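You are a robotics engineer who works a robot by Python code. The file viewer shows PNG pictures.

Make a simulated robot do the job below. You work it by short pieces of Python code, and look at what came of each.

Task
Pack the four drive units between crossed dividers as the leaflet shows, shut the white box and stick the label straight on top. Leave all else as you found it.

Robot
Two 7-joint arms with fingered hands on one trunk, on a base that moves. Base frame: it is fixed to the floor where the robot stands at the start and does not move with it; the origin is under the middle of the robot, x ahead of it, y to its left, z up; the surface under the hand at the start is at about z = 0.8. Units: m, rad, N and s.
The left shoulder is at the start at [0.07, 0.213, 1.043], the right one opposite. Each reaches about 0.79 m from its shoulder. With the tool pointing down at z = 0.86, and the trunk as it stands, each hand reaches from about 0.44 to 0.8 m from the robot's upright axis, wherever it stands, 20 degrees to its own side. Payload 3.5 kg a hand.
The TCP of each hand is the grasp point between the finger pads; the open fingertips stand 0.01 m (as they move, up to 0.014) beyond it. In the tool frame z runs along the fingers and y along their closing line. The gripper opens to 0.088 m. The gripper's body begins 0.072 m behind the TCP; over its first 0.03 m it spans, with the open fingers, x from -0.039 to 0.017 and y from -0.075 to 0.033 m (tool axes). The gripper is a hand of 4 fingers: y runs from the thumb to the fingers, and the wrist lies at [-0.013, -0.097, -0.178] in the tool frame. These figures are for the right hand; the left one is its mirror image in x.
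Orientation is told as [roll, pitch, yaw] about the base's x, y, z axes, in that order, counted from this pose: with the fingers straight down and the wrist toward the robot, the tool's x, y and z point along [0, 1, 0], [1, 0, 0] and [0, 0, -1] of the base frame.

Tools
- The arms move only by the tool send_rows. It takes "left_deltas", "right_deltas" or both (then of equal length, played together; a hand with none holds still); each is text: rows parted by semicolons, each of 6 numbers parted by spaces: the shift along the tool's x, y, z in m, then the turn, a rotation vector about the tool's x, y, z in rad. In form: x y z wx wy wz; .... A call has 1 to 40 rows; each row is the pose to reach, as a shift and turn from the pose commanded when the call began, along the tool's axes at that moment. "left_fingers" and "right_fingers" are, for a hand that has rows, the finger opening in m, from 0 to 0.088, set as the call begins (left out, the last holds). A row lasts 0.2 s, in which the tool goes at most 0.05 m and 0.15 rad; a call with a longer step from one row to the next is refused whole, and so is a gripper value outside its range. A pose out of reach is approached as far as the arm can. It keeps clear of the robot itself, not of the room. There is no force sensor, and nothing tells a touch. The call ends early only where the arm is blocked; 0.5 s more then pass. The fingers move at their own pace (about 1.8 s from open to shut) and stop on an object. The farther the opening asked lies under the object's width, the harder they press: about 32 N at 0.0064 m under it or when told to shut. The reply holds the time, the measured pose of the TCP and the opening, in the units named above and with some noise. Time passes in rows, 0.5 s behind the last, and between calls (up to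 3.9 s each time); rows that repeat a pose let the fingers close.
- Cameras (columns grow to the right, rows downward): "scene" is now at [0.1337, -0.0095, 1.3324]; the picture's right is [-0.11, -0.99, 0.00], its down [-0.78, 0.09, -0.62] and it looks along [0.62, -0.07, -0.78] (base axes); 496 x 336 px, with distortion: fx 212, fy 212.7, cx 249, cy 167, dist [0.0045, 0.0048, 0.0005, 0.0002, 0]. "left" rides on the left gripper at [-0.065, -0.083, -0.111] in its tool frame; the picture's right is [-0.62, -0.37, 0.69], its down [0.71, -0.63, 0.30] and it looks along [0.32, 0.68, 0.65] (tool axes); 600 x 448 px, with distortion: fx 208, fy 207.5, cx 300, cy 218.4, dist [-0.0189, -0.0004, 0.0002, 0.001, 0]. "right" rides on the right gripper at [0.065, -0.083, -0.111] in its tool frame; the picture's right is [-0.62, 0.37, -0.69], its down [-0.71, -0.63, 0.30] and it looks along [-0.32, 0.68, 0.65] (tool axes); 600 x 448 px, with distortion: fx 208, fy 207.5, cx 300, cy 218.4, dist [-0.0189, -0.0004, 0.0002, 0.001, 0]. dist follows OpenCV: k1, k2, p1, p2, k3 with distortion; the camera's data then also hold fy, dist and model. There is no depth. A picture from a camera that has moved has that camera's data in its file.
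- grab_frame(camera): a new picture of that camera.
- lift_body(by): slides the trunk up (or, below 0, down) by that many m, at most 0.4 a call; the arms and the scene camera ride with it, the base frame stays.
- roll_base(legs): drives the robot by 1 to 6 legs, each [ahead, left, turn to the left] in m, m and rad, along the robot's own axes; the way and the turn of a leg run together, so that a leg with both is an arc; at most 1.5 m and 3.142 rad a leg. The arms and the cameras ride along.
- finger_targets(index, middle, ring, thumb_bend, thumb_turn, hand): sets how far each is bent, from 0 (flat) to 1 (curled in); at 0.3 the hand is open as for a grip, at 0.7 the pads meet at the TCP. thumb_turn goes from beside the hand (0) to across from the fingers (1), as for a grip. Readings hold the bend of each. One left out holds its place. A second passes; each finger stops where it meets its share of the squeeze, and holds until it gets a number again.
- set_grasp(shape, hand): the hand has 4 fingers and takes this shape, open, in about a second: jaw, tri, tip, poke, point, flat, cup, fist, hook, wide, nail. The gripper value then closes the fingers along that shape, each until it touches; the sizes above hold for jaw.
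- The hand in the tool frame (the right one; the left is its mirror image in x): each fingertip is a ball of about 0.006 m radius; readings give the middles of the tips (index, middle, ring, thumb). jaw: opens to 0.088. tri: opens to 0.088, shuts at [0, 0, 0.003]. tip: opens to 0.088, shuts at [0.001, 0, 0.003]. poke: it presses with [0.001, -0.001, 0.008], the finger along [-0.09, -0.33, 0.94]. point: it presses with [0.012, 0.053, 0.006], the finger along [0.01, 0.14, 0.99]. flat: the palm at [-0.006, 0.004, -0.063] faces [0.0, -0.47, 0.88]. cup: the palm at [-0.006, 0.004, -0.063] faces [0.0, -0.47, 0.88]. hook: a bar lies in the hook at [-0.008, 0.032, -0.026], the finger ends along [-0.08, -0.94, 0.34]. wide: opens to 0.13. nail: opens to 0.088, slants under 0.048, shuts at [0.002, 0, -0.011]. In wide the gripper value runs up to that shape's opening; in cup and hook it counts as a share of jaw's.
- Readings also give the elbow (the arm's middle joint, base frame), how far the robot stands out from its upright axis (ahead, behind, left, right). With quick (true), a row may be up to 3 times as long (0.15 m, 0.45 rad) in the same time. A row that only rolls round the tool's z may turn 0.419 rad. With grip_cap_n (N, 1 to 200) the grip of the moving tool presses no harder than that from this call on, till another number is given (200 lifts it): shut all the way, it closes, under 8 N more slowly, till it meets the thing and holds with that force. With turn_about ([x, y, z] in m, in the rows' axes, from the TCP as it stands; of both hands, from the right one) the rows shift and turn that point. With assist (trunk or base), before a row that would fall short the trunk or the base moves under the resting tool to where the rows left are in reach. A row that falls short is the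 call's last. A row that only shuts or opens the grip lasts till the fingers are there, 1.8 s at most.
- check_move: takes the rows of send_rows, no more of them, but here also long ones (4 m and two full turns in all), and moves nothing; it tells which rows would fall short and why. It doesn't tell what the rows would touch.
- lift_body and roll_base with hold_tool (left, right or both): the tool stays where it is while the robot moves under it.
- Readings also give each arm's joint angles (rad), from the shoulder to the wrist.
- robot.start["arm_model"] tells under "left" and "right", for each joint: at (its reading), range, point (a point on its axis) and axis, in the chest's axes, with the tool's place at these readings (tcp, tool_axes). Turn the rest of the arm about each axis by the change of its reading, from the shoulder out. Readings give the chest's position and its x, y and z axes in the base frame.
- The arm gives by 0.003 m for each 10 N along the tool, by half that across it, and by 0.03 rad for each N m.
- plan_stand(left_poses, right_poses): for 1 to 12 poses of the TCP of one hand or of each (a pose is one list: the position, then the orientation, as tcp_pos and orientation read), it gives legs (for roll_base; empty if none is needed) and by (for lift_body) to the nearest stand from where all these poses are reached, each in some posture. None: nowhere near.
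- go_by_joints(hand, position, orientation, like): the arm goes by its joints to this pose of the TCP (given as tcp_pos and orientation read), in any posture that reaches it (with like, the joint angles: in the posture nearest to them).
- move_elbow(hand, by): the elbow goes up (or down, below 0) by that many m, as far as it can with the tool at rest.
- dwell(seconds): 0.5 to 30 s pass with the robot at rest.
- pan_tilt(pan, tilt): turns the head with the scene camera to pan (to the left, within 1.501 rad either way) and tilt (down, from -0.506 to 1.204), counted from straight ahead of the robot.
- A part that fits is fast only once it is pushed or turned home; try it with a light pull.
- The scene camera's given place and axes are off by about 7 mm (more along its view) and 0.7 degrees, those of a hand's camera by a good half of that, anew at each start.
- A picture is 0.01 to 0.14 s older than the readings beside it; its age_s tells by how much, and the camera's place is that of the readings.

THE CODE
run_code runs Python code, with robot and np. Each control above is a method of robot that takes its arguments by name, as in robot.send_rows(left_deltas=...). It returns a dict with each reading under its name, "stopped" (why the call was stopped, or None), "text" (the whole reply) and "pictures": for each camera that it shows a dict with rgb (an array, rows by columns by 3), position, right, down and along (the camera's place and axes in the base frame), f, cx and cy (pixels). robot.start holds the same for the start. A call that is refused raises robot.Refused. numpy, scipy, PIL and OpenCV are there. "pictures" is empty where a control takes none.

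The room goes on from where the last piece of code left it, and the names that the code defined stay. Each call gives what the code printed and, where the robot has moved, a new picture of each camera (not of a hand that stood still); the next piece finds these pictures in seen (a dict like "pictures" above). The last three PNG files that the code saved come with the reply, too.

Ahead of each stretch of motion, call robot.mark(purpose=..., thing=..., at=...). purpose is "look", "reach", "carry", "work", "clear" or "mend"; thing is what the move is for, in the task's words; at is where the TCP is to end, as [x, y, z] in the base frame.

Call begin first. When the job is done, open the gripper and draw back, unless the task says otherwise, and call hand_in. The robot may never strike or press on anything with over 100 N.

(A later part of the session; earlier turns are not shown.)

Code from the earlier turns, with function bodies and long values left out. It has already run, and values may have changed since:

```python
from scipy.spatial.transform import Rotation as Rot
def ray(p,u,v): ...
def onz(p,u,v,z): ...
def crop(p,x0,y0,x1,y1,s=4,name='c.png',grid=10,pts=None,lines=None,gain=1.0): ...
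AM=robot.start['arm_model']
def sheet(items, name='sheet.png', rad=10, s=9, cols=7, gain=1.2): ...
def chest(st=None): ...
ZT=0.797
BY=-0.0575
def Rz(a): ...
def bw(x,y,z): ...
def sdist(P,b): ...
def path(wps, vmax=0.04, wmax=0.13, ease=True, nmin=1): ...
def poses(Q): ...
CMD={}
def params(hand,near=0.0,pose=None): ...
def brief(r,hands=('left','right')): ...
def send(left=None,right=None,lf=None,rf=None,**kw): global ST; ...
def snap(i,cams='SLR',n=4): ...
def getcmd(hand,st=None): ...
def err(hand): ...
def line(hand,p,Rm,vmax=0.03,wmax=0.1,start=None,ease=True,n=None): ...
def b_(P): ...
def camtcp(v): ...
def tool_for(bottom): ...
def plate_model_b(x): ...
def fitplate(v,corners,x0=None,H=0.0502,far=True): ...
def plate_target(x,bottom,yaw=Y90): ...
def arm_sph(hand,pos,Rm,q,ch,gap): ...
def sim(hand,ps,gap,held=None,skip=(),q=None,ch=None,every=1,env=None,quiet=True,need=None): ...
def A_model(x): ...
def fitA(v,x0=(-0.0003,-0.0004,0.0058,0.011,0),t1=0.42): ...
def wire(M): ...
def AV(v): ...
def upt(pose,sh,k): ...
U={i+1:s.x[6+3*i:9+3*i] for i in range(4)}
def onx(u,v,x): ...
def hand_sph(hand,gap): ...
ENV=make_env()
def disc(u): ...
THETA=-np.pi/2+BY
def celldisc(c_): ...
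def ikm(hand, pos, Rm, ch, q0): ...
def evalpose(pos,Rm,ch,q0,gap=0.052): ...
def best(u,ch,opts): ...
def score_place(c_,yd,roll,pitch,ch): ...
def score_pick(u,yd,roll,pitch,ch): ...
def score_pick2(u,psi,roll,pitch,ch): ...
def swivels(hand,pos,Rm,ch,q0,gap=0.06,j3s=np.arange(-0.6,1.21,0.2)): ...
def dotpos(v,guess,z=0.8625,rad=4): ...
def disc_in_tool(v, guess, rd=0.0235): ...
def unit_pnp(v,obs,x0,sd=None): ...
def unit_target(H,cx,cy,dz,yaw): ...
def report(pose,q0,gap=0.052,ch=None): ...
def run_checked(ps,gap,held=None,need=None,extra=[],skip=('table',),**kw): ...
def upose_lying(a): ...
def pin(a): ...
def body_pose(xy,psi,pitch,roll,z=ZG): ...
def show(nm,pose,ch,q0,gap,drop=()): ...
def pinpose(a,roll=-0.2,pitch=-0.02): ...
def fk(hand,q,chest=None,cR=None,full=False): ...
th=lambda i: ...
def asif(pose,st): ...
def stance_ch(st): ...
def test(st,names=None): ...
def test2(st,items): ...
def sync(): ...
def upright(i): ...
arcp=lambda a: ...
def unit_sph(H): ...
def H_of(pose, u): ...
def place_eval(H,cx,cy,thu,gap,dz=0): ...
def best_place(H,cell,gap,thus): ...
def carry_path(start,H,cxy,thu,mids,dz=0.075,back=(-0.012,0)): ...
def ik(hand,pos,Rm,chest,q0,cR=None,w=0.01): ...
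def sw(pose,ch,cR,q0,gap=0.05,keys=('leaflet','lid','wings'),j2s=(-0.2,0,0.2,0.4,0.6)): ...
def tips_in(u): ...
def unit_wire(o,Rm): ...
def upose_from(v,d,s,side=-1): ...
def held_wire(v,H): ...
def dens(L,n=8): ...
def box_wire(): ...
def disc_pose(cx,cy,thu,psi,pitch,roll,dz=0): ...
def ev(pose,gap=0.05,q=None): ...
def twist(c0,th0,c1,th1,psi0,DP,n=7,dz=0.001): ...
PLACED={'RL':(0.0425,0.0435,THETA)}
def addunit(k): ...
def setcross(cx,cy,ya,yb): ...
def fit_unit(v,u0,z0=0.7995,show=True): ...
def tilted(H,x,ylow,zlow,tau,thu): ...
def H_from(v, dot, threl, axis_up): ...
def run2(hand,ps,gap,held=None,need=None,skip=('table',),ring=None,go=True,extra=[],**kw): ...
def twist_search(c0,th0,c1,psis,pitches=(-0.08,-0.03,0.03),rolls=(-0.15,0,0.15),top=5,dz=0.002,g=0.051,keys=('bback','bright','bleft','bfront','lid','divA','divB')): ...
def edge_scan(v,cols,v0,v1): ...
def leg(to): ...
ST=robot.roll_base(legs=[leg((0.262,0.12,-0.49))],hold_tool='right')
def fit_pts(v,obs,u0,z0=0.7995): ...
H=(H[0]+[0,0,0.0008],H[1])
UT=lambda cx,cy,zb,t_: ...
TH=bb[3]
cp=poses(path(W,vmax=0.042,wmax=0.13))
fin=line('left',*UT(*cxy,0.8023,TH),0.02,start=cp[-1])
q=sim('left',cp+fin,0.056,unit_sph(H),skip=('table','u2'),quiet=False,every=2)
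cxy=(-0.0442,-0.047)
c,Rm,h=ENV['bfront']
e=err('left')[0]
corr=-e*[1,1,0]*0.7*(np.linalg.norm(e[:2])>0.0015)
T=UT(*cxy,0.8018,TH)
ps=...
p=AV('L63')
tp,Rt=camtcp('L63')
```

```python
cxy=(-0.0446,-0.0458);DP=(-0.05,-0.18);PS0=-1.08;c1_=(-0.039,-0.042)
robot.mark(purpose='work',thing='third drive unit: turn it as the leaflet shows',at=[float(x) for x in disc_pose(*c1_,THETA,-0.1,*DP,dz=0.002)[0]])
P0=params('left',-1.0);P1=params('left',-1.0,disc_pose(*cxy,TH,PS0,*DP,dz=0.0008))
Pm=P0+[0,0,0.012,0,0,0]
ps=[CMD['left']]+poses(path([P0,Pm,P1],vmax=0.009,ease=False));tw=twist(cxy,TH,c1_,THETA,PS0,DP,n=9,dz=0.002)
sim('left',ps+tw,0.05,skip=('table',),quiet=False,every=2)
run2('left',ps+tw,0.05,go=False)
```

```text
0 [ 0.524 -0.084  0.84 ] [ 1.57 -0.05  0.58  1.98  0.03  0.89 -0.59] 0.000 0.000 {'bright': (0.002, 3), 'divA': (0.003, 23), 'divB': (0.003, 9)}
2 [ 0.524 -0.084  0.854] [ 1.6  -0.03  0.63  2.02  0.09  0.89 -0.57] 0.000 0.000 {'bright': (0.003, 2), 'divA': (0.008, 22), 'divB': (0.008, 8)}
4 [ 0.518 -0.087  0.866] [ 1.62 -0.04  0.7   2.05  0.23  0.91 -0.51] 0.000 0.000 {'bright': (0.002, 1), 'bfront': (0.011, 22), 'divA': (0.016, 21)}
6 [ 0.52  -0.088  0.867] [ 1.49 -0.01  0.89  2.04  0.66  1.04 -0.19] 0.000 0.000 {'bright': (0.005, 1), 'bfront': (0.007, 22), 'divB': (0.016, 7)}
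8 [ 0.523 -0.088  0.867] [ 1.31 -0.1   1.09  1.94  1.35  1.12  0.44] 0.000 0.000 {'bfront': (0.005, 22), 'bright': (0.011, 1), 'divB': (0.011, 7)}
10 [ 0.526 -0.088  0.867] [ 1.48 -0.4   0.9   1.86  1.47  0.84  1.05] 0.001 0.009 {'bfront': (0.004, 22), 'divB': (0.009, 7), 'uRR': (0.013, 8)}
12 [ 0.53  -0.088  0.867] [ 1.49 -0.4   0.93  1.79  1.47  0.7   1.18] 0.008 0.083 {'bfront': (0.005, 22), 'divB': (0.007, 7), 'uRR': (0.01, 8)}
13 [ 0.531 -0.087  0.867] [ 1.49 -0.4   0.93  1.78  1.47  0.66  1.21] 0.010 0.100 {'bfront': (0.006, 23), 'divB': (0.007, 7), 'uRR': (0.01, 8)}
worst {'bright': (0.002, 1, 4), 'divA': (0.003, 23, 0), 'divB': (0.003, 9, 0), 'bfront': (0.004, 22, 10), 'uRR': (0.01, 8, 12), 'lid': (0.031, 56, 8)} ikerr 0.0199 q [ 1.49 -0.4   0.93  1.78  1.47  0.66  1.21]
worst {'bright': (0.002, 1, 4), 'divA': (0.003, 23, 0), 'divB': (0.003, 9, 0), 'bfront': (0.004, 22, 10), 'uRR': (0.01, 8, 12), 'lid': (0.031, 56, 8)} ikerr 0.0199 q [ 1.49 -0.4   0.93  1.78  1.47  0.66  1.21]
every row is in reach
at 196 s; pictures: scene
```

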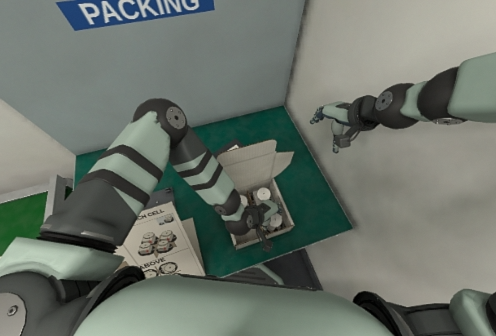

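```python
q0=np.array(ST['left_joint angles']);chn=chest()[0];rg=np.array(AM['left']['range'])
for PS0 in(-1.6,-1.45):
  for DP in((-0.07,-0.18),(-0.07,0.0),(-0.07,0.15),(0,-0.18)):
    pl=line('left',*disc_pose(*cxy,TH,PS0,*DP,dz=0.0012),0.02,0.2)+twist(cxy,TH,c1_,THETA,PS0,DP,n=6,dz=0.002)
    q=q0;m=9;w={}
    for j,(pp,Rm) in enumerate(pl):
        q,e1,e2=ik('left',pp,Rm,chn,q);m=min(m,np.minimum(q-rg[:,0],rg[:,1]-q).min())
        if j>=len(pl)-7:
            C,rad=arm_sph('left',pp,Rm,q,chn,0.05 if j==len(pl)-7 else 0.043)
            for k in('bright','bfront','lid','leaflet','divB'): w[k]=min(w.get(k,1),round(float((sdist(C,ENV[k])-rad).min()),4))
    print(PS0,DP,round(m,2),q.round(2),w)
```

```text
-1.6 (-0.07, -0.18) 0.0 [ 1.24 -0.08  1.15  1.91  1.47  1.17  0.49] {'bright': -0.002, 'bfront': 0.0121, 'lid': 0.0133, 'leaflet': 0.0298, 'divB': 0.0087}
-1.6 (-0.07, 0.0) 0.0 [ 1.48 -0.4   0.92  1.83  1.47  0.82  0.75] {'bright': -0.001, 'bfront': 0.0107, 'lid': 0.0375, 'leaflet': 0.0777, 'divB': 0.0101}
-1.6 (-0.07, 0.15) 0.0 [ 1.48 -0.4   0.96  1.76  1.47  0.73  0.59] {'bright': -0.0017, 'bfront': 0.0095, 'lid': 0.04, 'leaflet': 0.085, 'divB': 0.0113}
-1.6 (0, -0.18) 0.24 [ 1.45 -0.16  0.99  1.94  1.23  0.97  0.51] {'bright': -0.0036, 'bfront': 0.014, 'lid': 0.0165, 'leaflet': 0.082, 'divB': 0.007}
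-1.45 (-0.07, -0.18) 0.32 [ 0.6   0.19  1.78  1.93  1.1   1.64 -0.56] {'bright': -0.0003, 'bfront': 0.0096, 'lid': 0.0268, 'leaflet': -0.0515, 'divB': 0.0084}
-1.45 (-0.07, 0.0) 0.0 [ 1.48 -0.4   0.94  1.79  1.47  0.74  0.82] {'bright': -0.0011, 'bfront': 0.0087, 'lid': 0.0385, 'leaflet': 0.08, 'divB': 0.0099}
-1.45 (-0.07, 0.15) 0.0 [ 1.48 -0.4   0.97  1.72  1.47  0.64  0.67] {'bright': -0.002, 'bfront': 0.0076, 'lid': 0.0449, 'leaflet': 0.0904, 'divB': 0.0112}
-1.45 (0, -0.18) 0.06 [ 1.44 -0.27  0.98  1.88  1.41  0.89  0.83] {'bright': -0.0028, 'bfront': 0.0117, 'lid': 0.0274, 'leaflet': 0.0825, 'divB': 0.0068}
at 196 s; pictures: none, as the robot has not moved
```

```python
PLACED['FR']=(cxy[0],cxy[1],TH);addunit('FR')
c,Rm,h=ENV['uFR'];ENV['uFR']=(c,Rm,np.array([0.024,0.028,0.0315]))
BOXK=('bfront','bback','bleft','bright','divA','divB')
chB=np.array([0.138,0.0445,1.267]);cRB=Rz(-0.183)
for pi_,ro in((-0.05,0.1),(0,0.1),(0.05,0.1),(0,0),(0,0.2)):
    g=body_pose(U[1],U[1][2],pi_,ro,0.8345);Hh=H_of(g,U[1]);print(pi_,ro,end=' ');bb=best_place(Hh,'FL',0.05,BY+np.array([-0.6,-0.7,-0.8,-0.9]))
    sw(g,*chest(),np.array([1.5,0.8,1.0,1.0,0.7,0.3,-0.1]),j2s=(0.6,0.9))
    sw(unit_target(Hh,bb[1],bb[2],0,bb[3]),chB,cRB,np.array([1.7,0.2,0.7,2.0,0.4,0.8,-0.7]),j2s=(0,0.25))
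```

```text
-0.05 0.1 0.0058 at -0.042 0.045 th -0.86 {'bfront': 5.7, 'bleft': 11.6, 'divA': 5.3, 'divB': 5.7} {'bfront': 5.8, 'bleft': 6.8, 'divA': 7.4, 'divB': 7.6}
   [1.61 0.6  0.27 1.15 0.75 0.14 0.46] 0.0000 [0.718 0.309 1.249] {'leaflet': (0.133, 24), 'wings': (0.186, 30), 'lid': (0.236, 30)}
   [ 1.29  0.9   1.22  1.06  1.03  0.59 -0.08] 0.0000 [0.694 0.382 1.201] {'leaflet': (0.095, 23), 'wings': (0.213, 30), 'lid': (0.258, 30)}
   [ 1.71  0.    0.39  1.99  0.    0.87 -0.77] 0.0000 [0.532 0.177 1.284] {'leaflet': (0.083, 31), 'lid': (0.135, 0), 'wings': (0.135, 0)}
   [ 1.58  0.25  0.61  1.99  0.1   0.87 -1.04] 0.0000 [0.539 0.245 1.247] {'leaflet': (0.068, 31), 'lid': (0.135, 0), 'wings': (0.135, 0)}
0 0.1 0.0057 at -0.042 0.046 th -0.86 {'bfront': 7.6, 'bleft': 11.3, 'divA': 4.9, 'divB': 4.7} {'bfront': 5.8, 'bleft': 5.8, 'divA': 8.4, 'divB': 7.7}
   [1.63 0.6  0.23 1.14 0.69 0.07 0.45] 0.0000 [0.718 0.31  1.253] {'leaflet': (0.135, 25), 'wings': (0.195, 30), 'lid': (0.245, 30)}
   [ 1.31  0.9   1.19  1.03  1.02  0.51 -0.1 ] 0.0000 [0.695 0.382 1.205] {'leaflet': (0.099, 23), 'wings': (0.22, 30), 'lid': (0.264, 30)}
   [ 1.73  0.    0.42  1.98  0.1   0.8  -0.71] 0.0000 [0.532 0.176 1.288] {'leaflet': (0.088, 13), 'lid': (0.131, 0), 'wings': (0.131, 0)}
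   [ 1.59  0.25  0.67  1.98  0.24  0.82 -0.96] 0.0000 [0.539 0.244 1.249] {'leaflet': (0.072, 14), 'lid': (0.131, 0), 'wings': (0.131, 0)}
0.05 0.1 0.0048 at -0.043 0.046 th -0.86 {'bfront': 7.8, 'bleft': 12.0, 'divA': 3.9, 'divB': 4.3} {'bfront': 4.8, 'bleft': 5.8, 'divA': 8.4, 'divB': 8.7}
   [ 1.64  0.6   0.2   1.13  0.64 -0.    0.44] 0.0000 [0.718 0.311 1.255] {'leaflet': (0.136, 25), 'wings': (0.204, 30), 'lid': (0.247, 24)}
   [ 1.33  0.9   1.18  1.    1.01  0.43 -0.14] 0.0000 [0.696 0.382 1.207] {'leaflet': (0.1, 23), 'wings': (0.229, 30), 'lid': (0.272, 30)}
   [ 1.74  0.    0.47  1.96  0.2   0.74 -0.66] 0.0000 [0.531 0.175 1.291] {'leaflet': (0.09, 13), 'lid': (0.128, 0), 'wings': (0.128, 0)}
   [ 1.58  0.25  0.72  1.96  0.36  0.77 -0.91] 0.0000 [0.539 0.242 1.249] {'leaflet': (0.072, 14), 'lid': (0.128, 0), 'wings': (0.128, 0)}
0 0 0.0052 at -0.042 0.046 th -0.96 {'bfront': 12.5, 'bleft': 7.2, 'divA': 4.2, 'divB': 5.3} {'bfront': 5.9, 'bleft': 5.9, 'divA': 8.4, 'divB': 7.7}
   [1.68 0.6  0.11 1.25 0.55 0.13 0.57] 0.0000 [0.718 0.313 1.266] {'leaflet': (0.142, 25), 'wings': (0.201, 30), 'lid': (0.252, 24)}
   [1.5  0.9  0.79 1.18 0.84 0.4  0.12] 0.0000 [0.699 0.384 1.233] {'leaflet': (0.118, 18), 'wings': (0.213, 30), 'lid': (0.261, 30)}
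   [ 1.76  0.    0.28  1.95 -0.21  0.64 -0.87] 0.0000 [0.532 0.18  1.296] {'leaflet': (0.055, 31), 'wings': (0.117, 31), 'lid': (0.118, 0)}
   [ 1.65  0.25  0.52  1.95 -0.02  0.63 -1.08] 0.0000 [0.54  0.247 1.266] {'leaflet': (0.047, 31), 'wings': (0.117, 31), 'lid': (0.118, 0)}
0 0.2 0.0048 at -0.040 0.047 th -0.86 {'bfront': 6.6, 'bleft': 11.5, 'divA': 4.4, 'divB': 4.1} {'bfront': 7.8, 'bleft': 4.8, 'divA': 9.4, 'divB': 5.7}
   [1.54 0.6  0.41 0.99 0.86 0.04 0.28] 0.0000 [0.717 0.306 1.233] {'leaflet': (0.121, 24), 'wings': (0.193, 30), 'lid': (0.237, 24)}
   [ 0.96  0.87  1.98  0.88  1.12  0.9  -0.54] 0.0021 [0.679 0.383 1.156] {'leaflet': (0.055, 23), 'wings': (0.221, 15), 'lid': (0.27, 25)}
   [ 1.69  0.    0.53  1.98  0.33  0.88 -0.65] 0.0000 [0.532 0.174 1.278] {'leaflet': (0.096, 14), 'lid': (0.138, 0), 'wings': (0.138, 0)}
   [ 1.52  0.25  0.77  1.97  0.42  0.93 -0.95] 0.0000 [0.538 0.242 1.233] {'leaflet': (0.075, 15), 'lid': (0.138, 0), 'wings': (0.138, 0)}
at 196 s; pictures: none, as the robot has not moved
```

```python
G1=body_pose(U[1],U[1][2],-0.03,0.1,0.8345);PG=params('left',0.8,G1)
robot.mark(purpose='reach',thing='fourth drive unit',at=[float(x) for x in G1[0]])
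P0=params('left',-1.0)
W=[P0,P0+[0.001,0,0.035,0,0,0],[0.538,-0.088,0.97,-0.98,0.0,-0.19],[0.56,-0.085,1.07,-0.85,0.12,-0.12],[0.615,-0.055,1.15,-0.55,0.2,-0.05],[0.735,0.06,1.15,0.0,0.15,0.0],[0.86,0.26,1.04,0.55,0.02,0.08],PG+[-0.002,-0.002,0.056,0,0,0]]
ps=[CMD['left']]+poses(path(W,vmax=0.047,wmax=0.14));print(len(ps))
sim('left',ps,0.059,skip=('table','uFR'),quiet=False,every=3)
r=run2('left',ps,0.059,need={'*':0.001,'leaflet':0.04,'lid':0.018},skip=('table','uFR'),lf=0.059,grip_cap_n=15)
sync();snap(64,'SL');p=AV('L64')
crop(p,280,200,430,340,7,'a.png',gain=1.4,lines=unit_wire(*upright(1)))
crop(AV('S64'),210,170,310,260,9,'b.png',gain=1.1,lines=box_wire()[2:])
```

```text
24
0 [ 0.524 -0.084  0.84 ] [ 1.57 -0.05  0.58  1.98  0.03  0.89 -0.59] 0.000 0.000 {'divA': (0.001, 23), 'bright': (0.002, 3), 'divB': (0.002, 9)}
3 [ 0.533 -0.087  0.942] [ 1.88 -0.02  0.84  2.2   0.52  0.78 -0.12] 0.000 0.000 {'bright': (0.063, 7), 'bfront': (0.067, 21), 'lid': (0.068, 33)}
6 [ 0.563 -0.084  1.079] [2.33 0.06 1.12 2.21 0.83 0.14 0.25] 0.000 0.000 {'lid': (0.043, 10), 'wings': (0.064, 8), 'bright': (0.195, 7)}
9 [ 0.637 -0.039  1.15 ] [ 2.5   0.2   1.1   2.11  1.01 -0.22  0.34] 0.000 0.000 {'lid': (0.026, 0), 'wings': (0.099, 7), 'leaflet': (0.201, 21)}
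12 [0.73  0.054 1.15 ] [ 2.55  0.37  0.88  2.12  1.13 -0.2   0.43] 0.000 0.000 {'lid': (0.048, 21), 'wings': (0.115, 21), 'leaflet': (0.159, 21)}
15 [0.804 0.164 1.11 ] [ 2.53  0.49  0.58  2.09  1.16 -0.05  0.48] 0.000 0.000 {'wings': (0.13, 21), 'lid': (0.137, 45), 'leaflet': (0.163, 21)}
18 [0.864 0.266 1.035] [2.35 0.6  0.34 1.91 1.09 0.14 0.48] 0.000 0.000 {'back': (0.147, 3), 'lid': (0.18, 46), 'wings': (0.184, 46)}
21 [0.916 0.353 0.938] [2.01 0.66 0.25 1.53 0.92 0.18 0.42] 0.000 0.000 {'back': (0.105, 3), 'rack': (0.142, 21), 'leaflet': (0.181, 51)}
23 [0.933 0.382 0.893] [1.83 0.66 0.25 1.32 0.83 0.14 0.41] 0.000 0.000 {'back': (0.091, 3), 'rack': (0.127, 21), 'leaflet': (0.162, 62)}
worst {'divA': (0.001, 23, 0), 'bright': (0.002, 3, 0), 'divB': (0.002, 9, 0), 'bfront': (0.014, 21, 0), 'uRR': (0.017, 10, 0), 'lid': (0.026, 0, 9)} ikerr 0.0000 q [1.83 0.66 0.25 1.32 0.83 0.14 0.41]
worst {'divA': (0.001, 23, 0), 'bright': (0.002, 3, 0), 'divB': (0.002, 9, 0), 'bfront': (0.014, 21, 0), 'uRR': (0.017, 10, 0), 'lid': (0.026, 0, 9)} ikerr 0.0000 q [1.83 0.66 0.25 1.32 0.83 0.14 0.41]
every row is in reach
t 202.2 stopped None chest [0.2671, 0.1228, 1.2669]
left [0.9339, 0.3815, 0.8929] [0.101, -0.032, 0.806] gap 0.0607 q [1.826, 0.698, 0.309, 1.333, 0.869, 0.183, 0.379] elbow [0.713, 0.3384, 1.2985]
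 err left [ 0.001  -0.0005 -0.0006] [ 0.002 -0.001  0.   ]
at 202 s; pictures: scene, left, a.png, b.png
```

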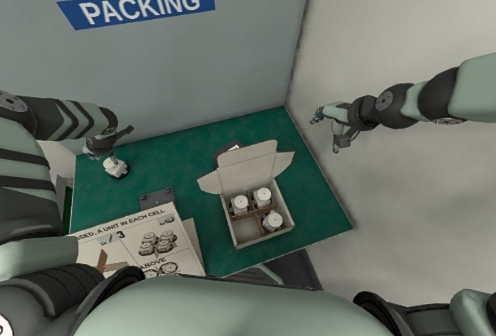

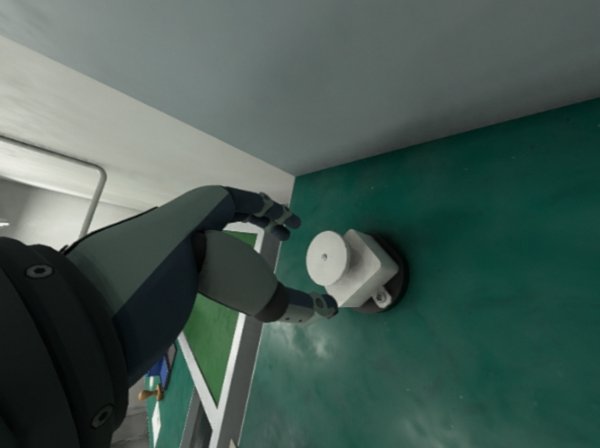

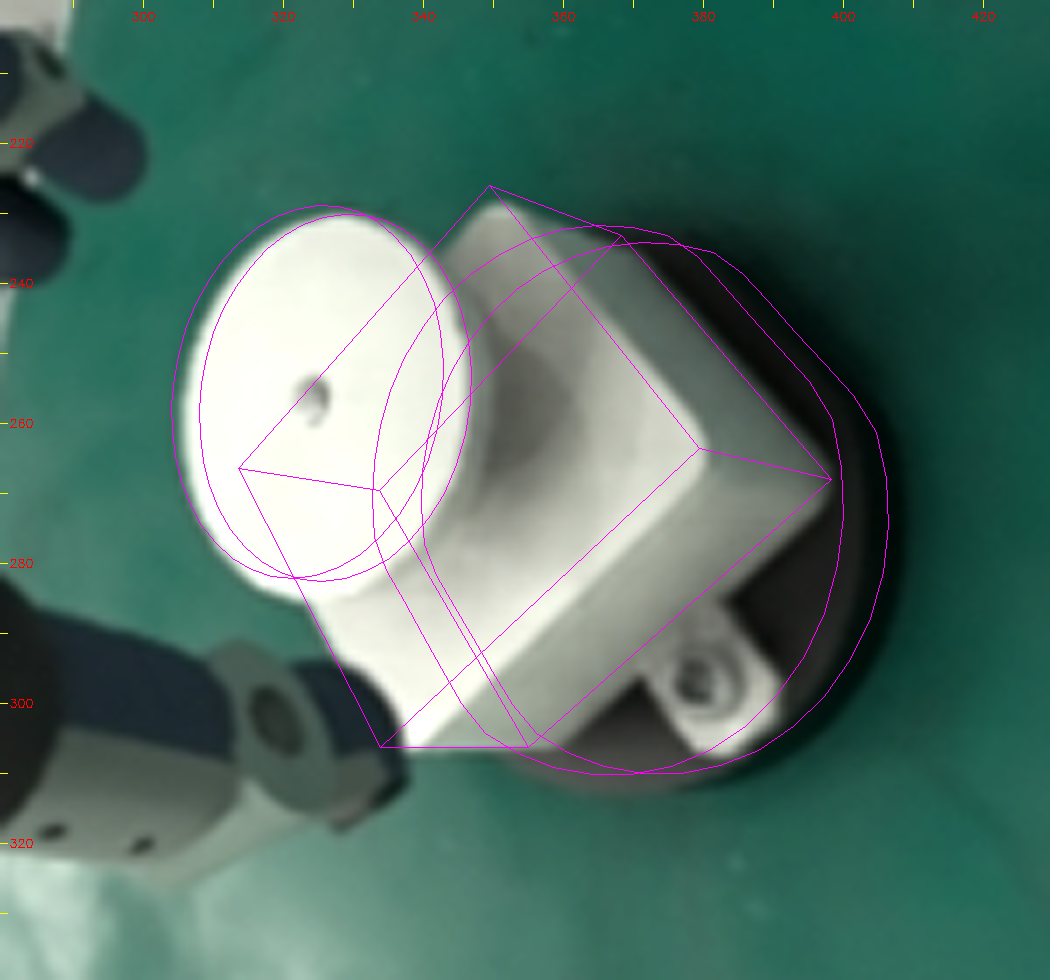

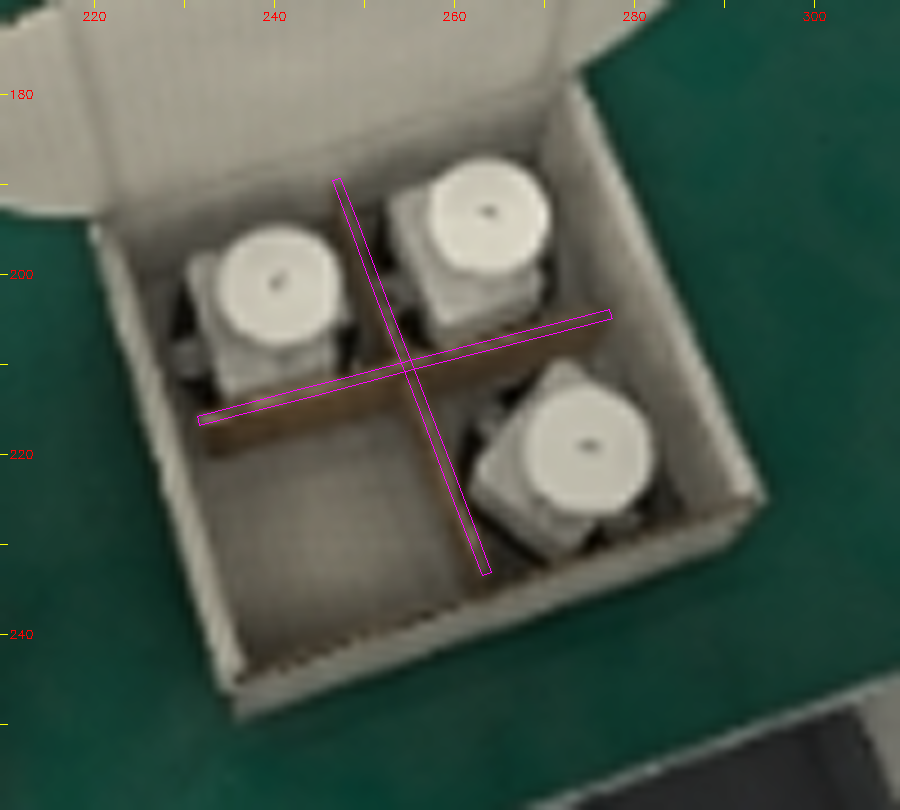

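```python
U[1]=fit_pts('L64',{'dot':(324.2,256.8),'s-':(379.7,297)},U[1])
G1=body_pose(U[1],U[1][2],-0.03,0.1,0.8338);PG=params('left',0.8,G1)
dn=poses(path([params('left',0.8),PG+[0.001,0.001,0.03,0,0,0],PG],vmax=0.016))
r=run2('left',dn,0.075,need={'*':0.015,'leaflet':0.04},lf=0.075)
print(tips_in(U[1]))
e=err('left')[0];tgt=(CMD['left'][0]-e*(np.linalg.norm(e)>0.002),CMD['left'][1])
r=send(left=[tgt]*4,lf=0.038,grip_cap_n=16);print(ST['left_fingertips']);print(tips_in(U[1]))
sync();snap(65,'L')
crop(AV('L65'),230,160,430,360,5,'a.png',gain=1.7,lines=unit_wire(*upright(1)))
```

```text
[0.9334 0.3819 0.8463] [-0.3 -0.3  0.2  0.2]
worst {'back': (0.09, 3, 2), 'rack': (0.102, 21, 5), 'leaflet': (0.13, 61, 5), 'wings': (0.188, 67, 5), 'lid': (0.236, 67, 5), 'disp': (0.238, 46, 5)} ikerr 0.0000 q [1.59 0.63 0.36 1.12 0.8  0.13 0.43]
every row is in reach
t 203.7 stopped None chest [0.2671, 0.1227, 1.2669]
left [0.9345, 0.3811, 0.8371] [0.103, -0.029, 0.841] gap 0.0763 q [1.602, 0.627, 0.349, 1.131, 0.801, 0.129, 0.426] elbow [0.7152, 0.3162, 1.2436]
 err left [ 0.0007 -0.0003  0.0003] [ 0.001  0.003 -0.005]
[[ 0.0431 -0.0091  0.0337]
 [ 0.0428  0.006   0.0366]
 [-0.0071  0.0145  0.0859]
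 [-0.0446 -0.0007  0.033 ]]
t 206.0 stopped None chest [0.2672, 0.1228, 1.2669]
left [0.934, 0.381, 0.8369] [0.101, -0.031, 0.841] gap 0.0398 q [1.604, 0.628, 0.349, 1.136, 0.803, 0.134, 0.429] elbow [0.7152, 0.3162, 1.2436]
 err left [ 0.0002 -0.0004  0.0001] [ 0.001  0.    -0.005]
[[-0.0072, 0.025, 0.0044], [0.0067, 0.025, 0.0022], [0.0213, -0.0056, -0.0534], [-0.0005, -0.0286, 0.0019]]
[[ 0.0248 -0.0079  0.0331]
 [ 0.0248  0.0057  0.0367]
 [-0.0075  0.0148  0.0925]
 [-0.0288 -0.0012  0.0346]]
at 206 s; pictures: scene, left, a.png
```

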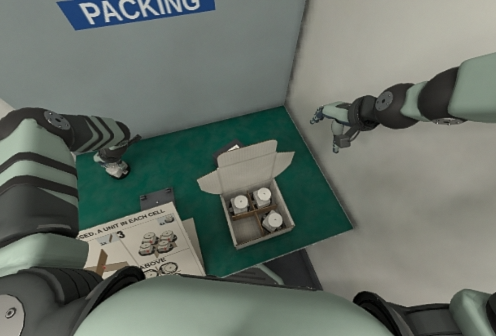

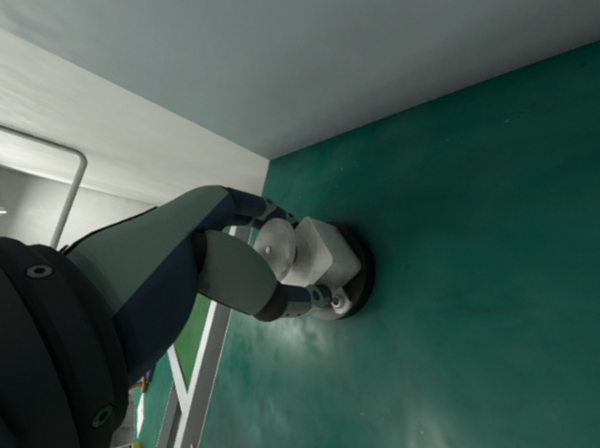

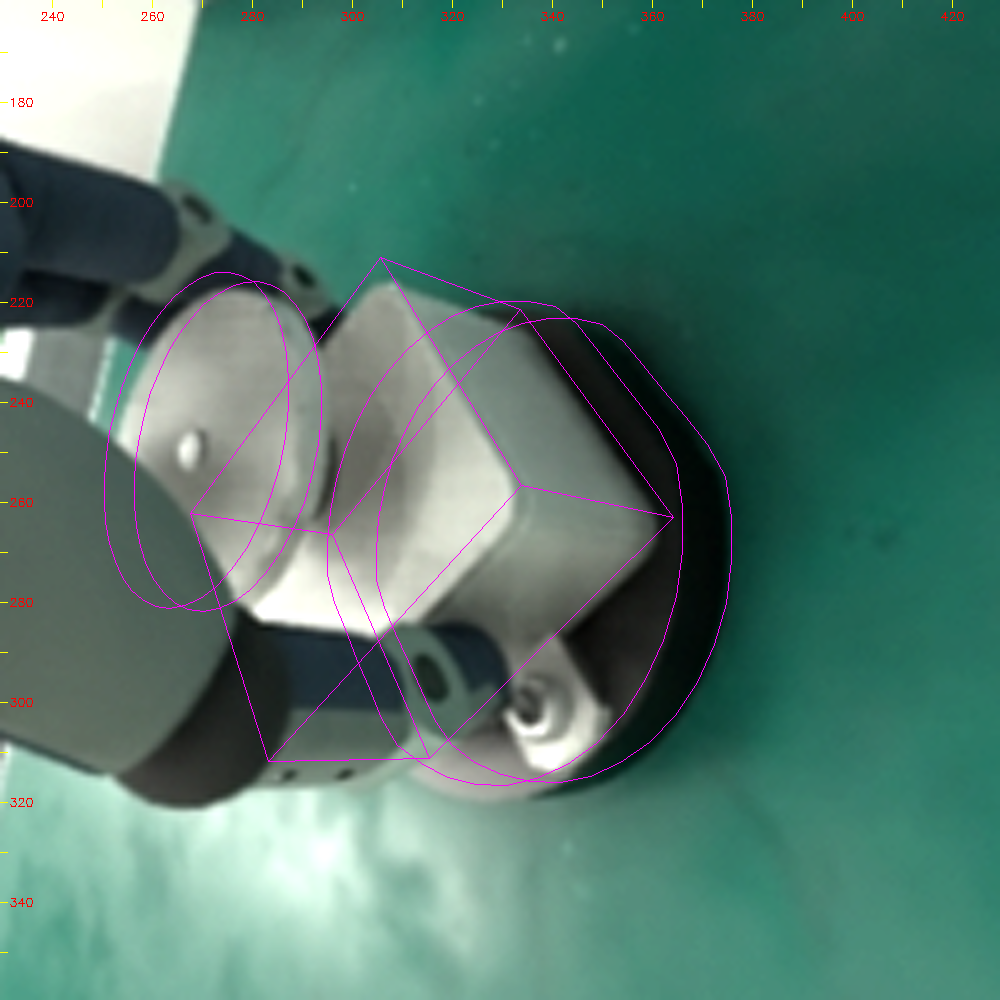

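```python
upz=camtcp('L65')[1].T@[0,0,1]
def H_from(v,dot,threl,axis_up):
    tp,Rt=camtcp(v);ft=np.array(ST['left_fingertips']);mid=(ft[:2].mean(0)+ft[3])/2
    z=axis_up/np.linalg.norm(axis_up);n=np.array([0,1.,0]);n-=z*(n@z);n/=np.linalg.norm(n)
    xu_=Rot.from_rotvec(z*threl).apply(n);Ru=np.c_[xu_,np.cross(z,xu_),z]
    p=AV(v);o=Rt.T@(np.array(p['position'])-tp);d=Rt.T@ray(p,*dot)
    off=0.0084*xu_@n;s=((mid-o)@n+off)/(d@n);D=o+s*d
    return D-Ru@[0.0084,0,0.0625],Ru
H=H_from('L65',(268,249.5),0.02,upz);print(H[0],camtcp('L65')[0]+camtcp('L65')[1]@H[0]);H=(H[0]+[0,-0.0004,0.001],H[1])
bb=best_place(H,'FL',0.050,BY+np.array([-0.7,-0.8,-0.9,-1.0]));TH=bb[3];cxy=bb[1:3]
UT=lambda cx,cy,zb,t_:unit_target(H,cx,cy,zb-0.8023,t_)
robot.mark(purpose='carry',thing='fourth drive unit',at=[float(x) for x in UT(*cxy,0.8023,TH)[0]])
P0=params('left',0.8)
W=[P0,P0+[-0.003,-0.003,0.05,0,0,0],[0.86,0.23,1.06,0.2,0.03,0.1],[0.755,0.01,1.19,-0.6,0.12,0.1]]
c1=poses(path(W,vmax=0.042,wmax=0.13))
r=run2('left',c1,0.044,unit_sph(H),need={'*':0.03});print(ST['left_fingertips'])
assert ST['stopped'] is None and ST['left_finger_gap']>0.0385
snap(66,'L',2)
sheet([('dot','L65',268,249.5),('scr','L65',335.5,300.8),('dot','L66',268,249.5),('scr','L66',335.5,300.8)],name='c.png',rad=10,s=9,cols=4,gain=1.4)
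```

```text
[-0.0015 -0.0029  0.0379] [0.9316 0.3836 0.7975]
0.0049 at -0.043 0.045 th -0.76 {'bfront': 4.3, 'divA': 4.2, 'divB': 4.7} {'bfront': 4.9, 'bleft': 6.9, 'divA': 7.5, 'divB': 8.6}
worst {'lid': (0.07, 88, 15), 'back': (0.093, 3, 0), 'rack': (0.104, 83, 0), 'wings': (0.119, 87, 11), 'leaflet': (0.139, 62, 0), 'disp': (0.22, 95, 9)} ikerr 0.0000 q [ 2.6   0.35  0.83  1.94  0.91 -0.25 -0.24]
every row is in reach
t 210.5 stopped None chest [0.2665, 0.1225, 1.2664]
left [0.7547, 0.0093, 1.189] [0.097, 0.123, -0.598] gap 0.0396 q [2.615, 0.346, 0.817, 1.944, 0.902, -0.255, -0.234] elbow [0.6026, 0.2794, 1.5027]
 err left [-0.0003 -0.0007 -0.001 ] [-0.001  0.004  0.002]
[[-0.0068, 0.0254, 0.0031], [0.0067, 0.025, 0.0022], [0.0207, -0.0046, -0.0549], [-0.0003, -0.028, 0.0027]]
at 210 s; pictures: scene, left, c.png
```

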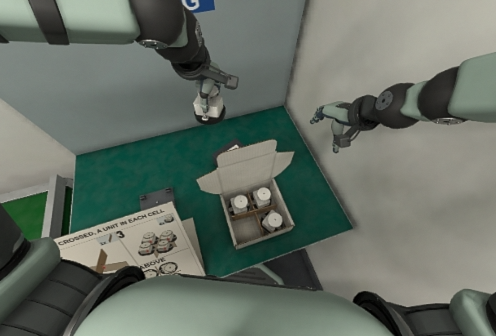

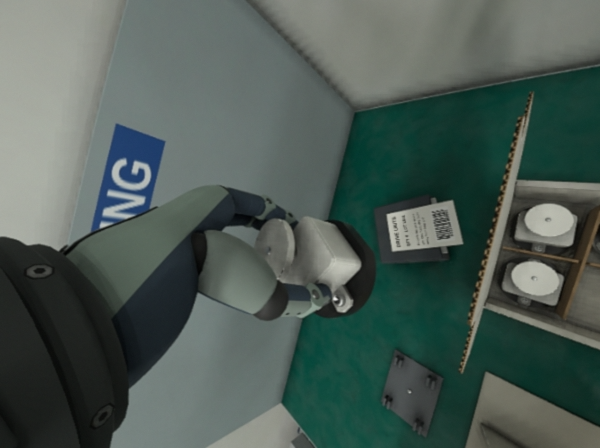

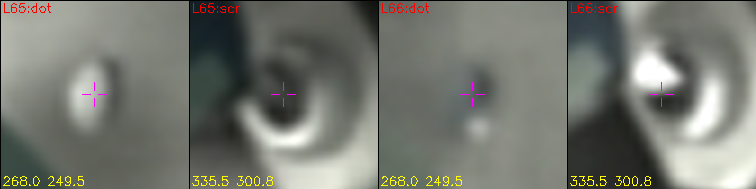

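```python
H=(np.array([-0.002,-0.0035,0.037]),H[1])
ST=robot.roll_base(legs=[leg((0.12,0.055,-0.12))],hold_tool='right');brief(ST);print(ST['robot x, y, heading']);getcmd('left');getcmd('right');sync()
assert ST['stopped'] is None
PH=params('left',-0.8,UT(cxy[0]+0.002,cxy[1],0.882,TH))
W=[params('left',-0.3),[0.57,0.045,1.14,-0.5,0.08,0.1],[0.54,0.012,1.02,-0.72,0.0,0.1],PH]
c2=poses(path(W,vmax=0.04,wmax=0.13))
fin=line('left',*UT(*cxy,0.8023,TH),0.02,start=c2[-1])
sim('left',c2+fin,0.044,unit_sph(H),skip=('table',),quiet=False,every=2)
r=run2('left',c2,0.044,unit_sph(H),need={'*':0.01,'leaflet':0.03,'lid':0.02})
sync();snap(67,'SL');p=AV('L67')
crop(p,240,60,580,420,3,'a.png',gain=1.7,lines=box_wire()+held_wire('L67',H))
```

```text
t 214.3 stopped None chest [0.1266, 0.0485, 1.2675]
left [0.6238, 0.1188, 1.1893] [0.097, 0.123, -0.228] gap 0.0394 q [2.615, 0.346, 0.815, 1.943, 0.902, -0.255, -0.236] elbow [0.382, 0.3162, 1.5009]
right [0.62, -0.236, 1.1192] [0.003, 0.001, 0.027] gap 0.0876 q [2.679, 0.206, -0.009, 2.025, 0.005, -0.019, -0.295] elbow [0.3188, -0.2508, 1.5101]
[0.1215, 0.0496, -0.104]
left cmd [0.6237 0.1198 1.1894] [ 0.0977  0.1209 -0.2272]
right cmd [ 0.6189 -0.2361  1.1193] [0.0018 0.0012 0.0265]
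0 [0.616 0.108 1.186] [ 2.6   0.33  0.84  1.96  0.89 -0.23 -0.23] 0.000 0.000 {'lid': (0.064, 98), 'leaflet': (0.085, 78), 'wings': (0.112, 69)}
2 [0.582 0.061 1.158] [ 2.56  0.27  0.91  2.07  0.83 -0.12 -0.19] 0.000 0.000 {'lid': (0.053, 70), 'leaflet': (0.089, 78), 'wings': (0.098, 71)}
4 [0.556 0.029 1.102] [ 2.44  0.2   0.92  2.18  0.74  0.13 -0.2 ] 0.000 0.000 {'lid': (0.06, 10), 'wings': (0.078, 72), 'leaflet': (0.104, 79)}
6 [0.541 0.014 1.033] [ 2.25  0.13  0.85  2.21  0.65  0.41 -0.28] 0.000 0.000 {'lid': (0.074, 10), 'wings': (0.077, 10), 'leaflet': (0.113, 80)}
8 [0.535 0.006 0.962] [ 2.03  0.07  0.75  2.15  0.53  0.63 -0.42] 0.000 0.000 {'bfront': (0.055, 89), 'bleft': (0.055, 80), 'uRL': (0.063, 72)}
10 [0.534 0.004 0.919] [ 1.9   0.04  0.68  2.07  0.43  0.72 -0.52] 0.000 0.000 {'bfront': (0.015, 89), 'bleft': (0.015, 81), 'uFR': (0.025, 97)}
12 [0.533 0.005 0.894] [ 1.83  0.02  0.64  2.02  0.37  0.76 -0.57] 0.000 0.000 {'bfront': (0.006, 89), 'bleft': (0.007, 81), 'divA': (0.011, 97)}
14 [0.533 0.005 0.862] [ 1.74 -0.    0.59  1.94  0.29  0.79 -0.64] 0.000 0.000 {'bfront': (0.005, 89), 'bleft': (0.007, 81), 'divA': (0.007, 129)}
16 [0.532 0.005 0.839] [ 1.67 -0.02  0.55  1.89  0.24  0.8  -0.68] 0.000 0.000 {'bfront': (0.004, 25), 'divA': (0.004, 2), 'divB': (0.005, 9)}
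worst {'bfront': (0.004, 25, 16), 'divA': (0.004, 2, 16), 'divB': (0.005, 9, 16), 'bleft': (0.007, 81, 16), 'uRL': (0.014, 10, 16), 'uFR': (0.017, 129, 16)} ikerr 0.0000 q [ 1.67 -0.02  0.55  1.89  0.24  0.8  -0.68]
worst {'bfront': (0.015, 89, 10), 'bleft': (0.015, 81, 10), 'uFR': (0.025, 97, 10), 'uRL': (0.026, 73, 10), 'divA': (0.032, 97, 10), 'divB': (0.032, 72, 10)} ikerr 0.0000 q [ 1.9   0.04  0.68  2.07  0.43  0.72 -0.52]
every row is in reach
t 216.9 stopped None chest [0.1262, 0.0461, 1.2646]
left [0.5325, 0.0056, 0.9162] [0.103, -0.03, -0.779] gap 0.04 q [1.902, 0.042, 0.681, 2.089, 0.435, 0.733, -0.518] elbow [0.5011, 0.2154, 1.3393]
 err left [-0.0014  0.0011 -0.0029] [-0.     0.004 -0.002]
at 217 s; pictures: scene, right, left, a.png
```

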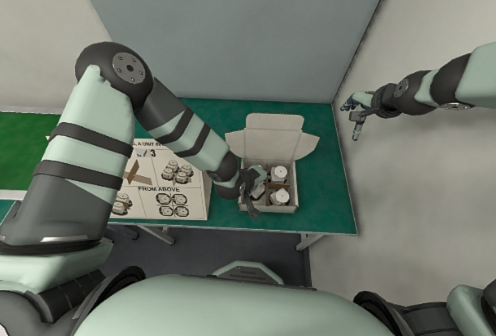

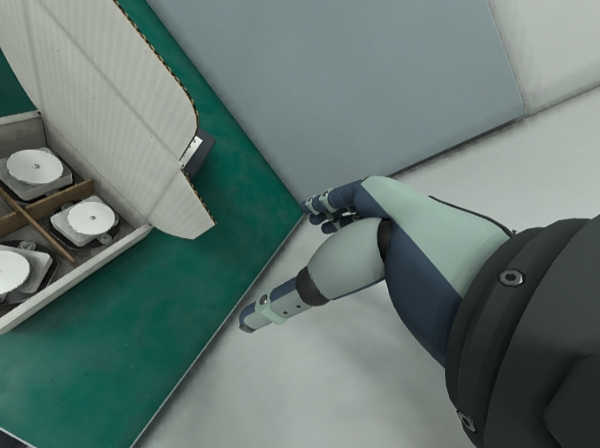

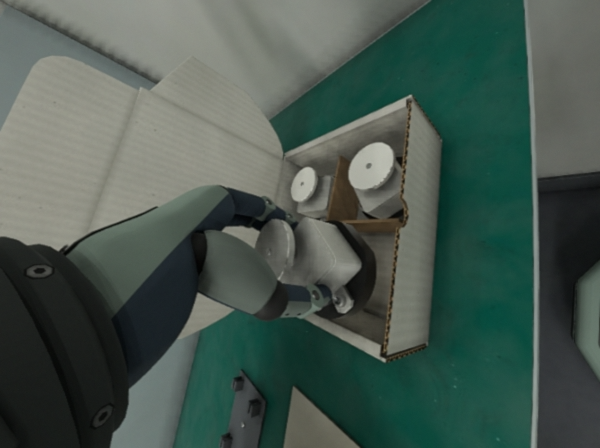

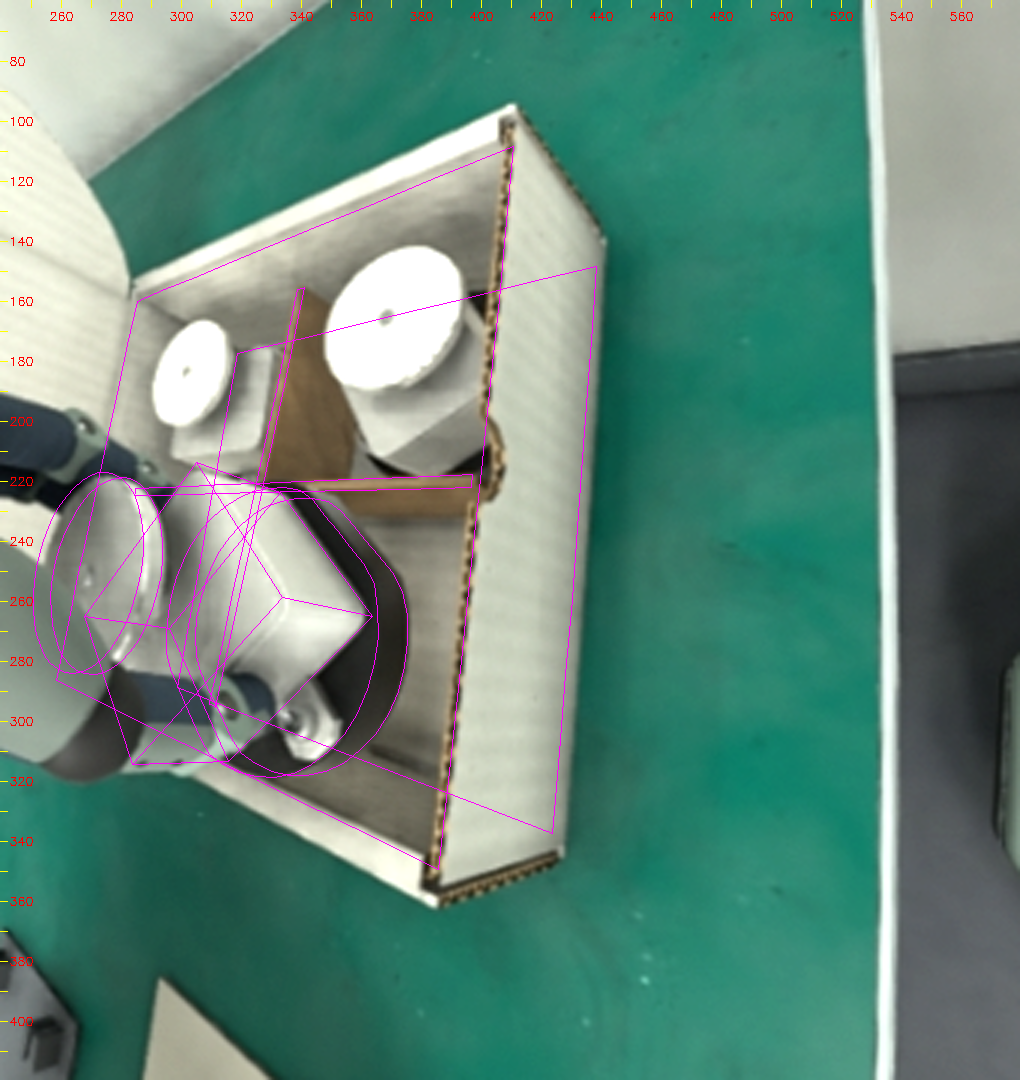

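```python
cxy=(-0.0415,0.0435)
ps=poses(path([params('left',-0.8),params('left',-0.8,UT(*cxy,0.86,TH)),params('left',-0.8,UT(*cxy,0.8045,TH))],vmax=0.015))
r=run2('left',ps,0.044,unit_sph(H),need={'*':0.001,'leaflet':0.03})
sync();snap(68,'SL');p=AV('L68')
crop(p,230,130,450,350,5,'a.png',gain=1.8,lines=box_wire()[2:]+held_wire('L68',H)[-7:])
sheet([('dot','L67',268.5,250.5),('dot','L68',268.5,250.5)],name='c.png',rad=10,s=9,cols=2,gain=1.4)
tp,Rt=camtcp('L68');print(b_(tp+Rt@H[0]))
twist_search(cxy,TH,(-0.037,0.0415),np.arange(-0.9,-0.3,0.1),pitches=(-0.04,0.02),rolls=(0,0.1,0.2),top=8,dz=0.001)
```

```text
worst {'divA': (0.004, 2, 6), 'divB': (0.004, 8, 6), 'bfront': (0.006, 89, 1), 'bleft': (0.008, 81, 1), 'uRL': (0.013, 10, 6), 'uFR': (0.015, 129, 2)} ikerr 0.0000 q [ 1.69 -0.01  0.56  1.9   0.24  0.79 -0.68]
every row is in reach
t 218.8 stopped None chest [0.1264, 0.0461, 1.2646]
left [0.5326, 0.0017, 0.8418] [0.103, -0.028, -0.779] gap 0.0396 q [1.689, -0.021, 0.559, 1.901, 0.251, 0.792, -0.66] elbow [0.505, 0.2, 1.2775]
 err left [-0.0008 -0.0013  0.0002] [ 0.001  0.005 -0.002]
[-0.041   0.0432  0.0072]
(0.0067, -0.3, -0.04, 0, {'bfront': 9.5, 'divA': 6.7, 'divB': 7.4, 'uRL': 7.1, 'uFR': 10.7})
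(0.0066, -0.4, -0.04, 0, {'bfront': 10.4, 'divA': 6.6, 'divB': 7.4, 'uRL': 7.3, 'uFR': 8.0})
(0.0062, -0.3, -0.04, 0.1, {'bfront': 9.1, 'divA': 6.2, 'divB': 8.1, 'uRL': 7.8, 'uFR': 10.3})
(0.0061, -0.4, -0.04, 0.1, {'bfront': 9.9, 'divA': 6.1, 'divB': 8.2, 'uRL': 8.1, 'uFR': 7.2})
(0.0057, -0.3, -0.04, 0.2, {'bfront': 8.6, 'divA': 5.7, 'divB': 7.6, 'uRL': 8.6, 'uFR': 9.2})
(0.0056, -0.5, -0.04, 0, {'bfront': 11.7, 'divA': 6.6, 'divB': 7.4, 'uRL': 7.7, 'uFR': 5.6})
(0.0056, -0.4, -0.04, 0.2, {'bfront': 9.2, 'divA': 5.6, 'divB': 8.3, 'uRL': 8.9, 'uFR': 6.2})
(0.0048, -0.3, 0.02, 0, {'bfront': 11.1, 'divA': 4.8, 'divB': 5.6, 'uRL': 5.2, 'uFR': 10.3})
at 219 s; pictures: scene, left, a.png, c.png
```

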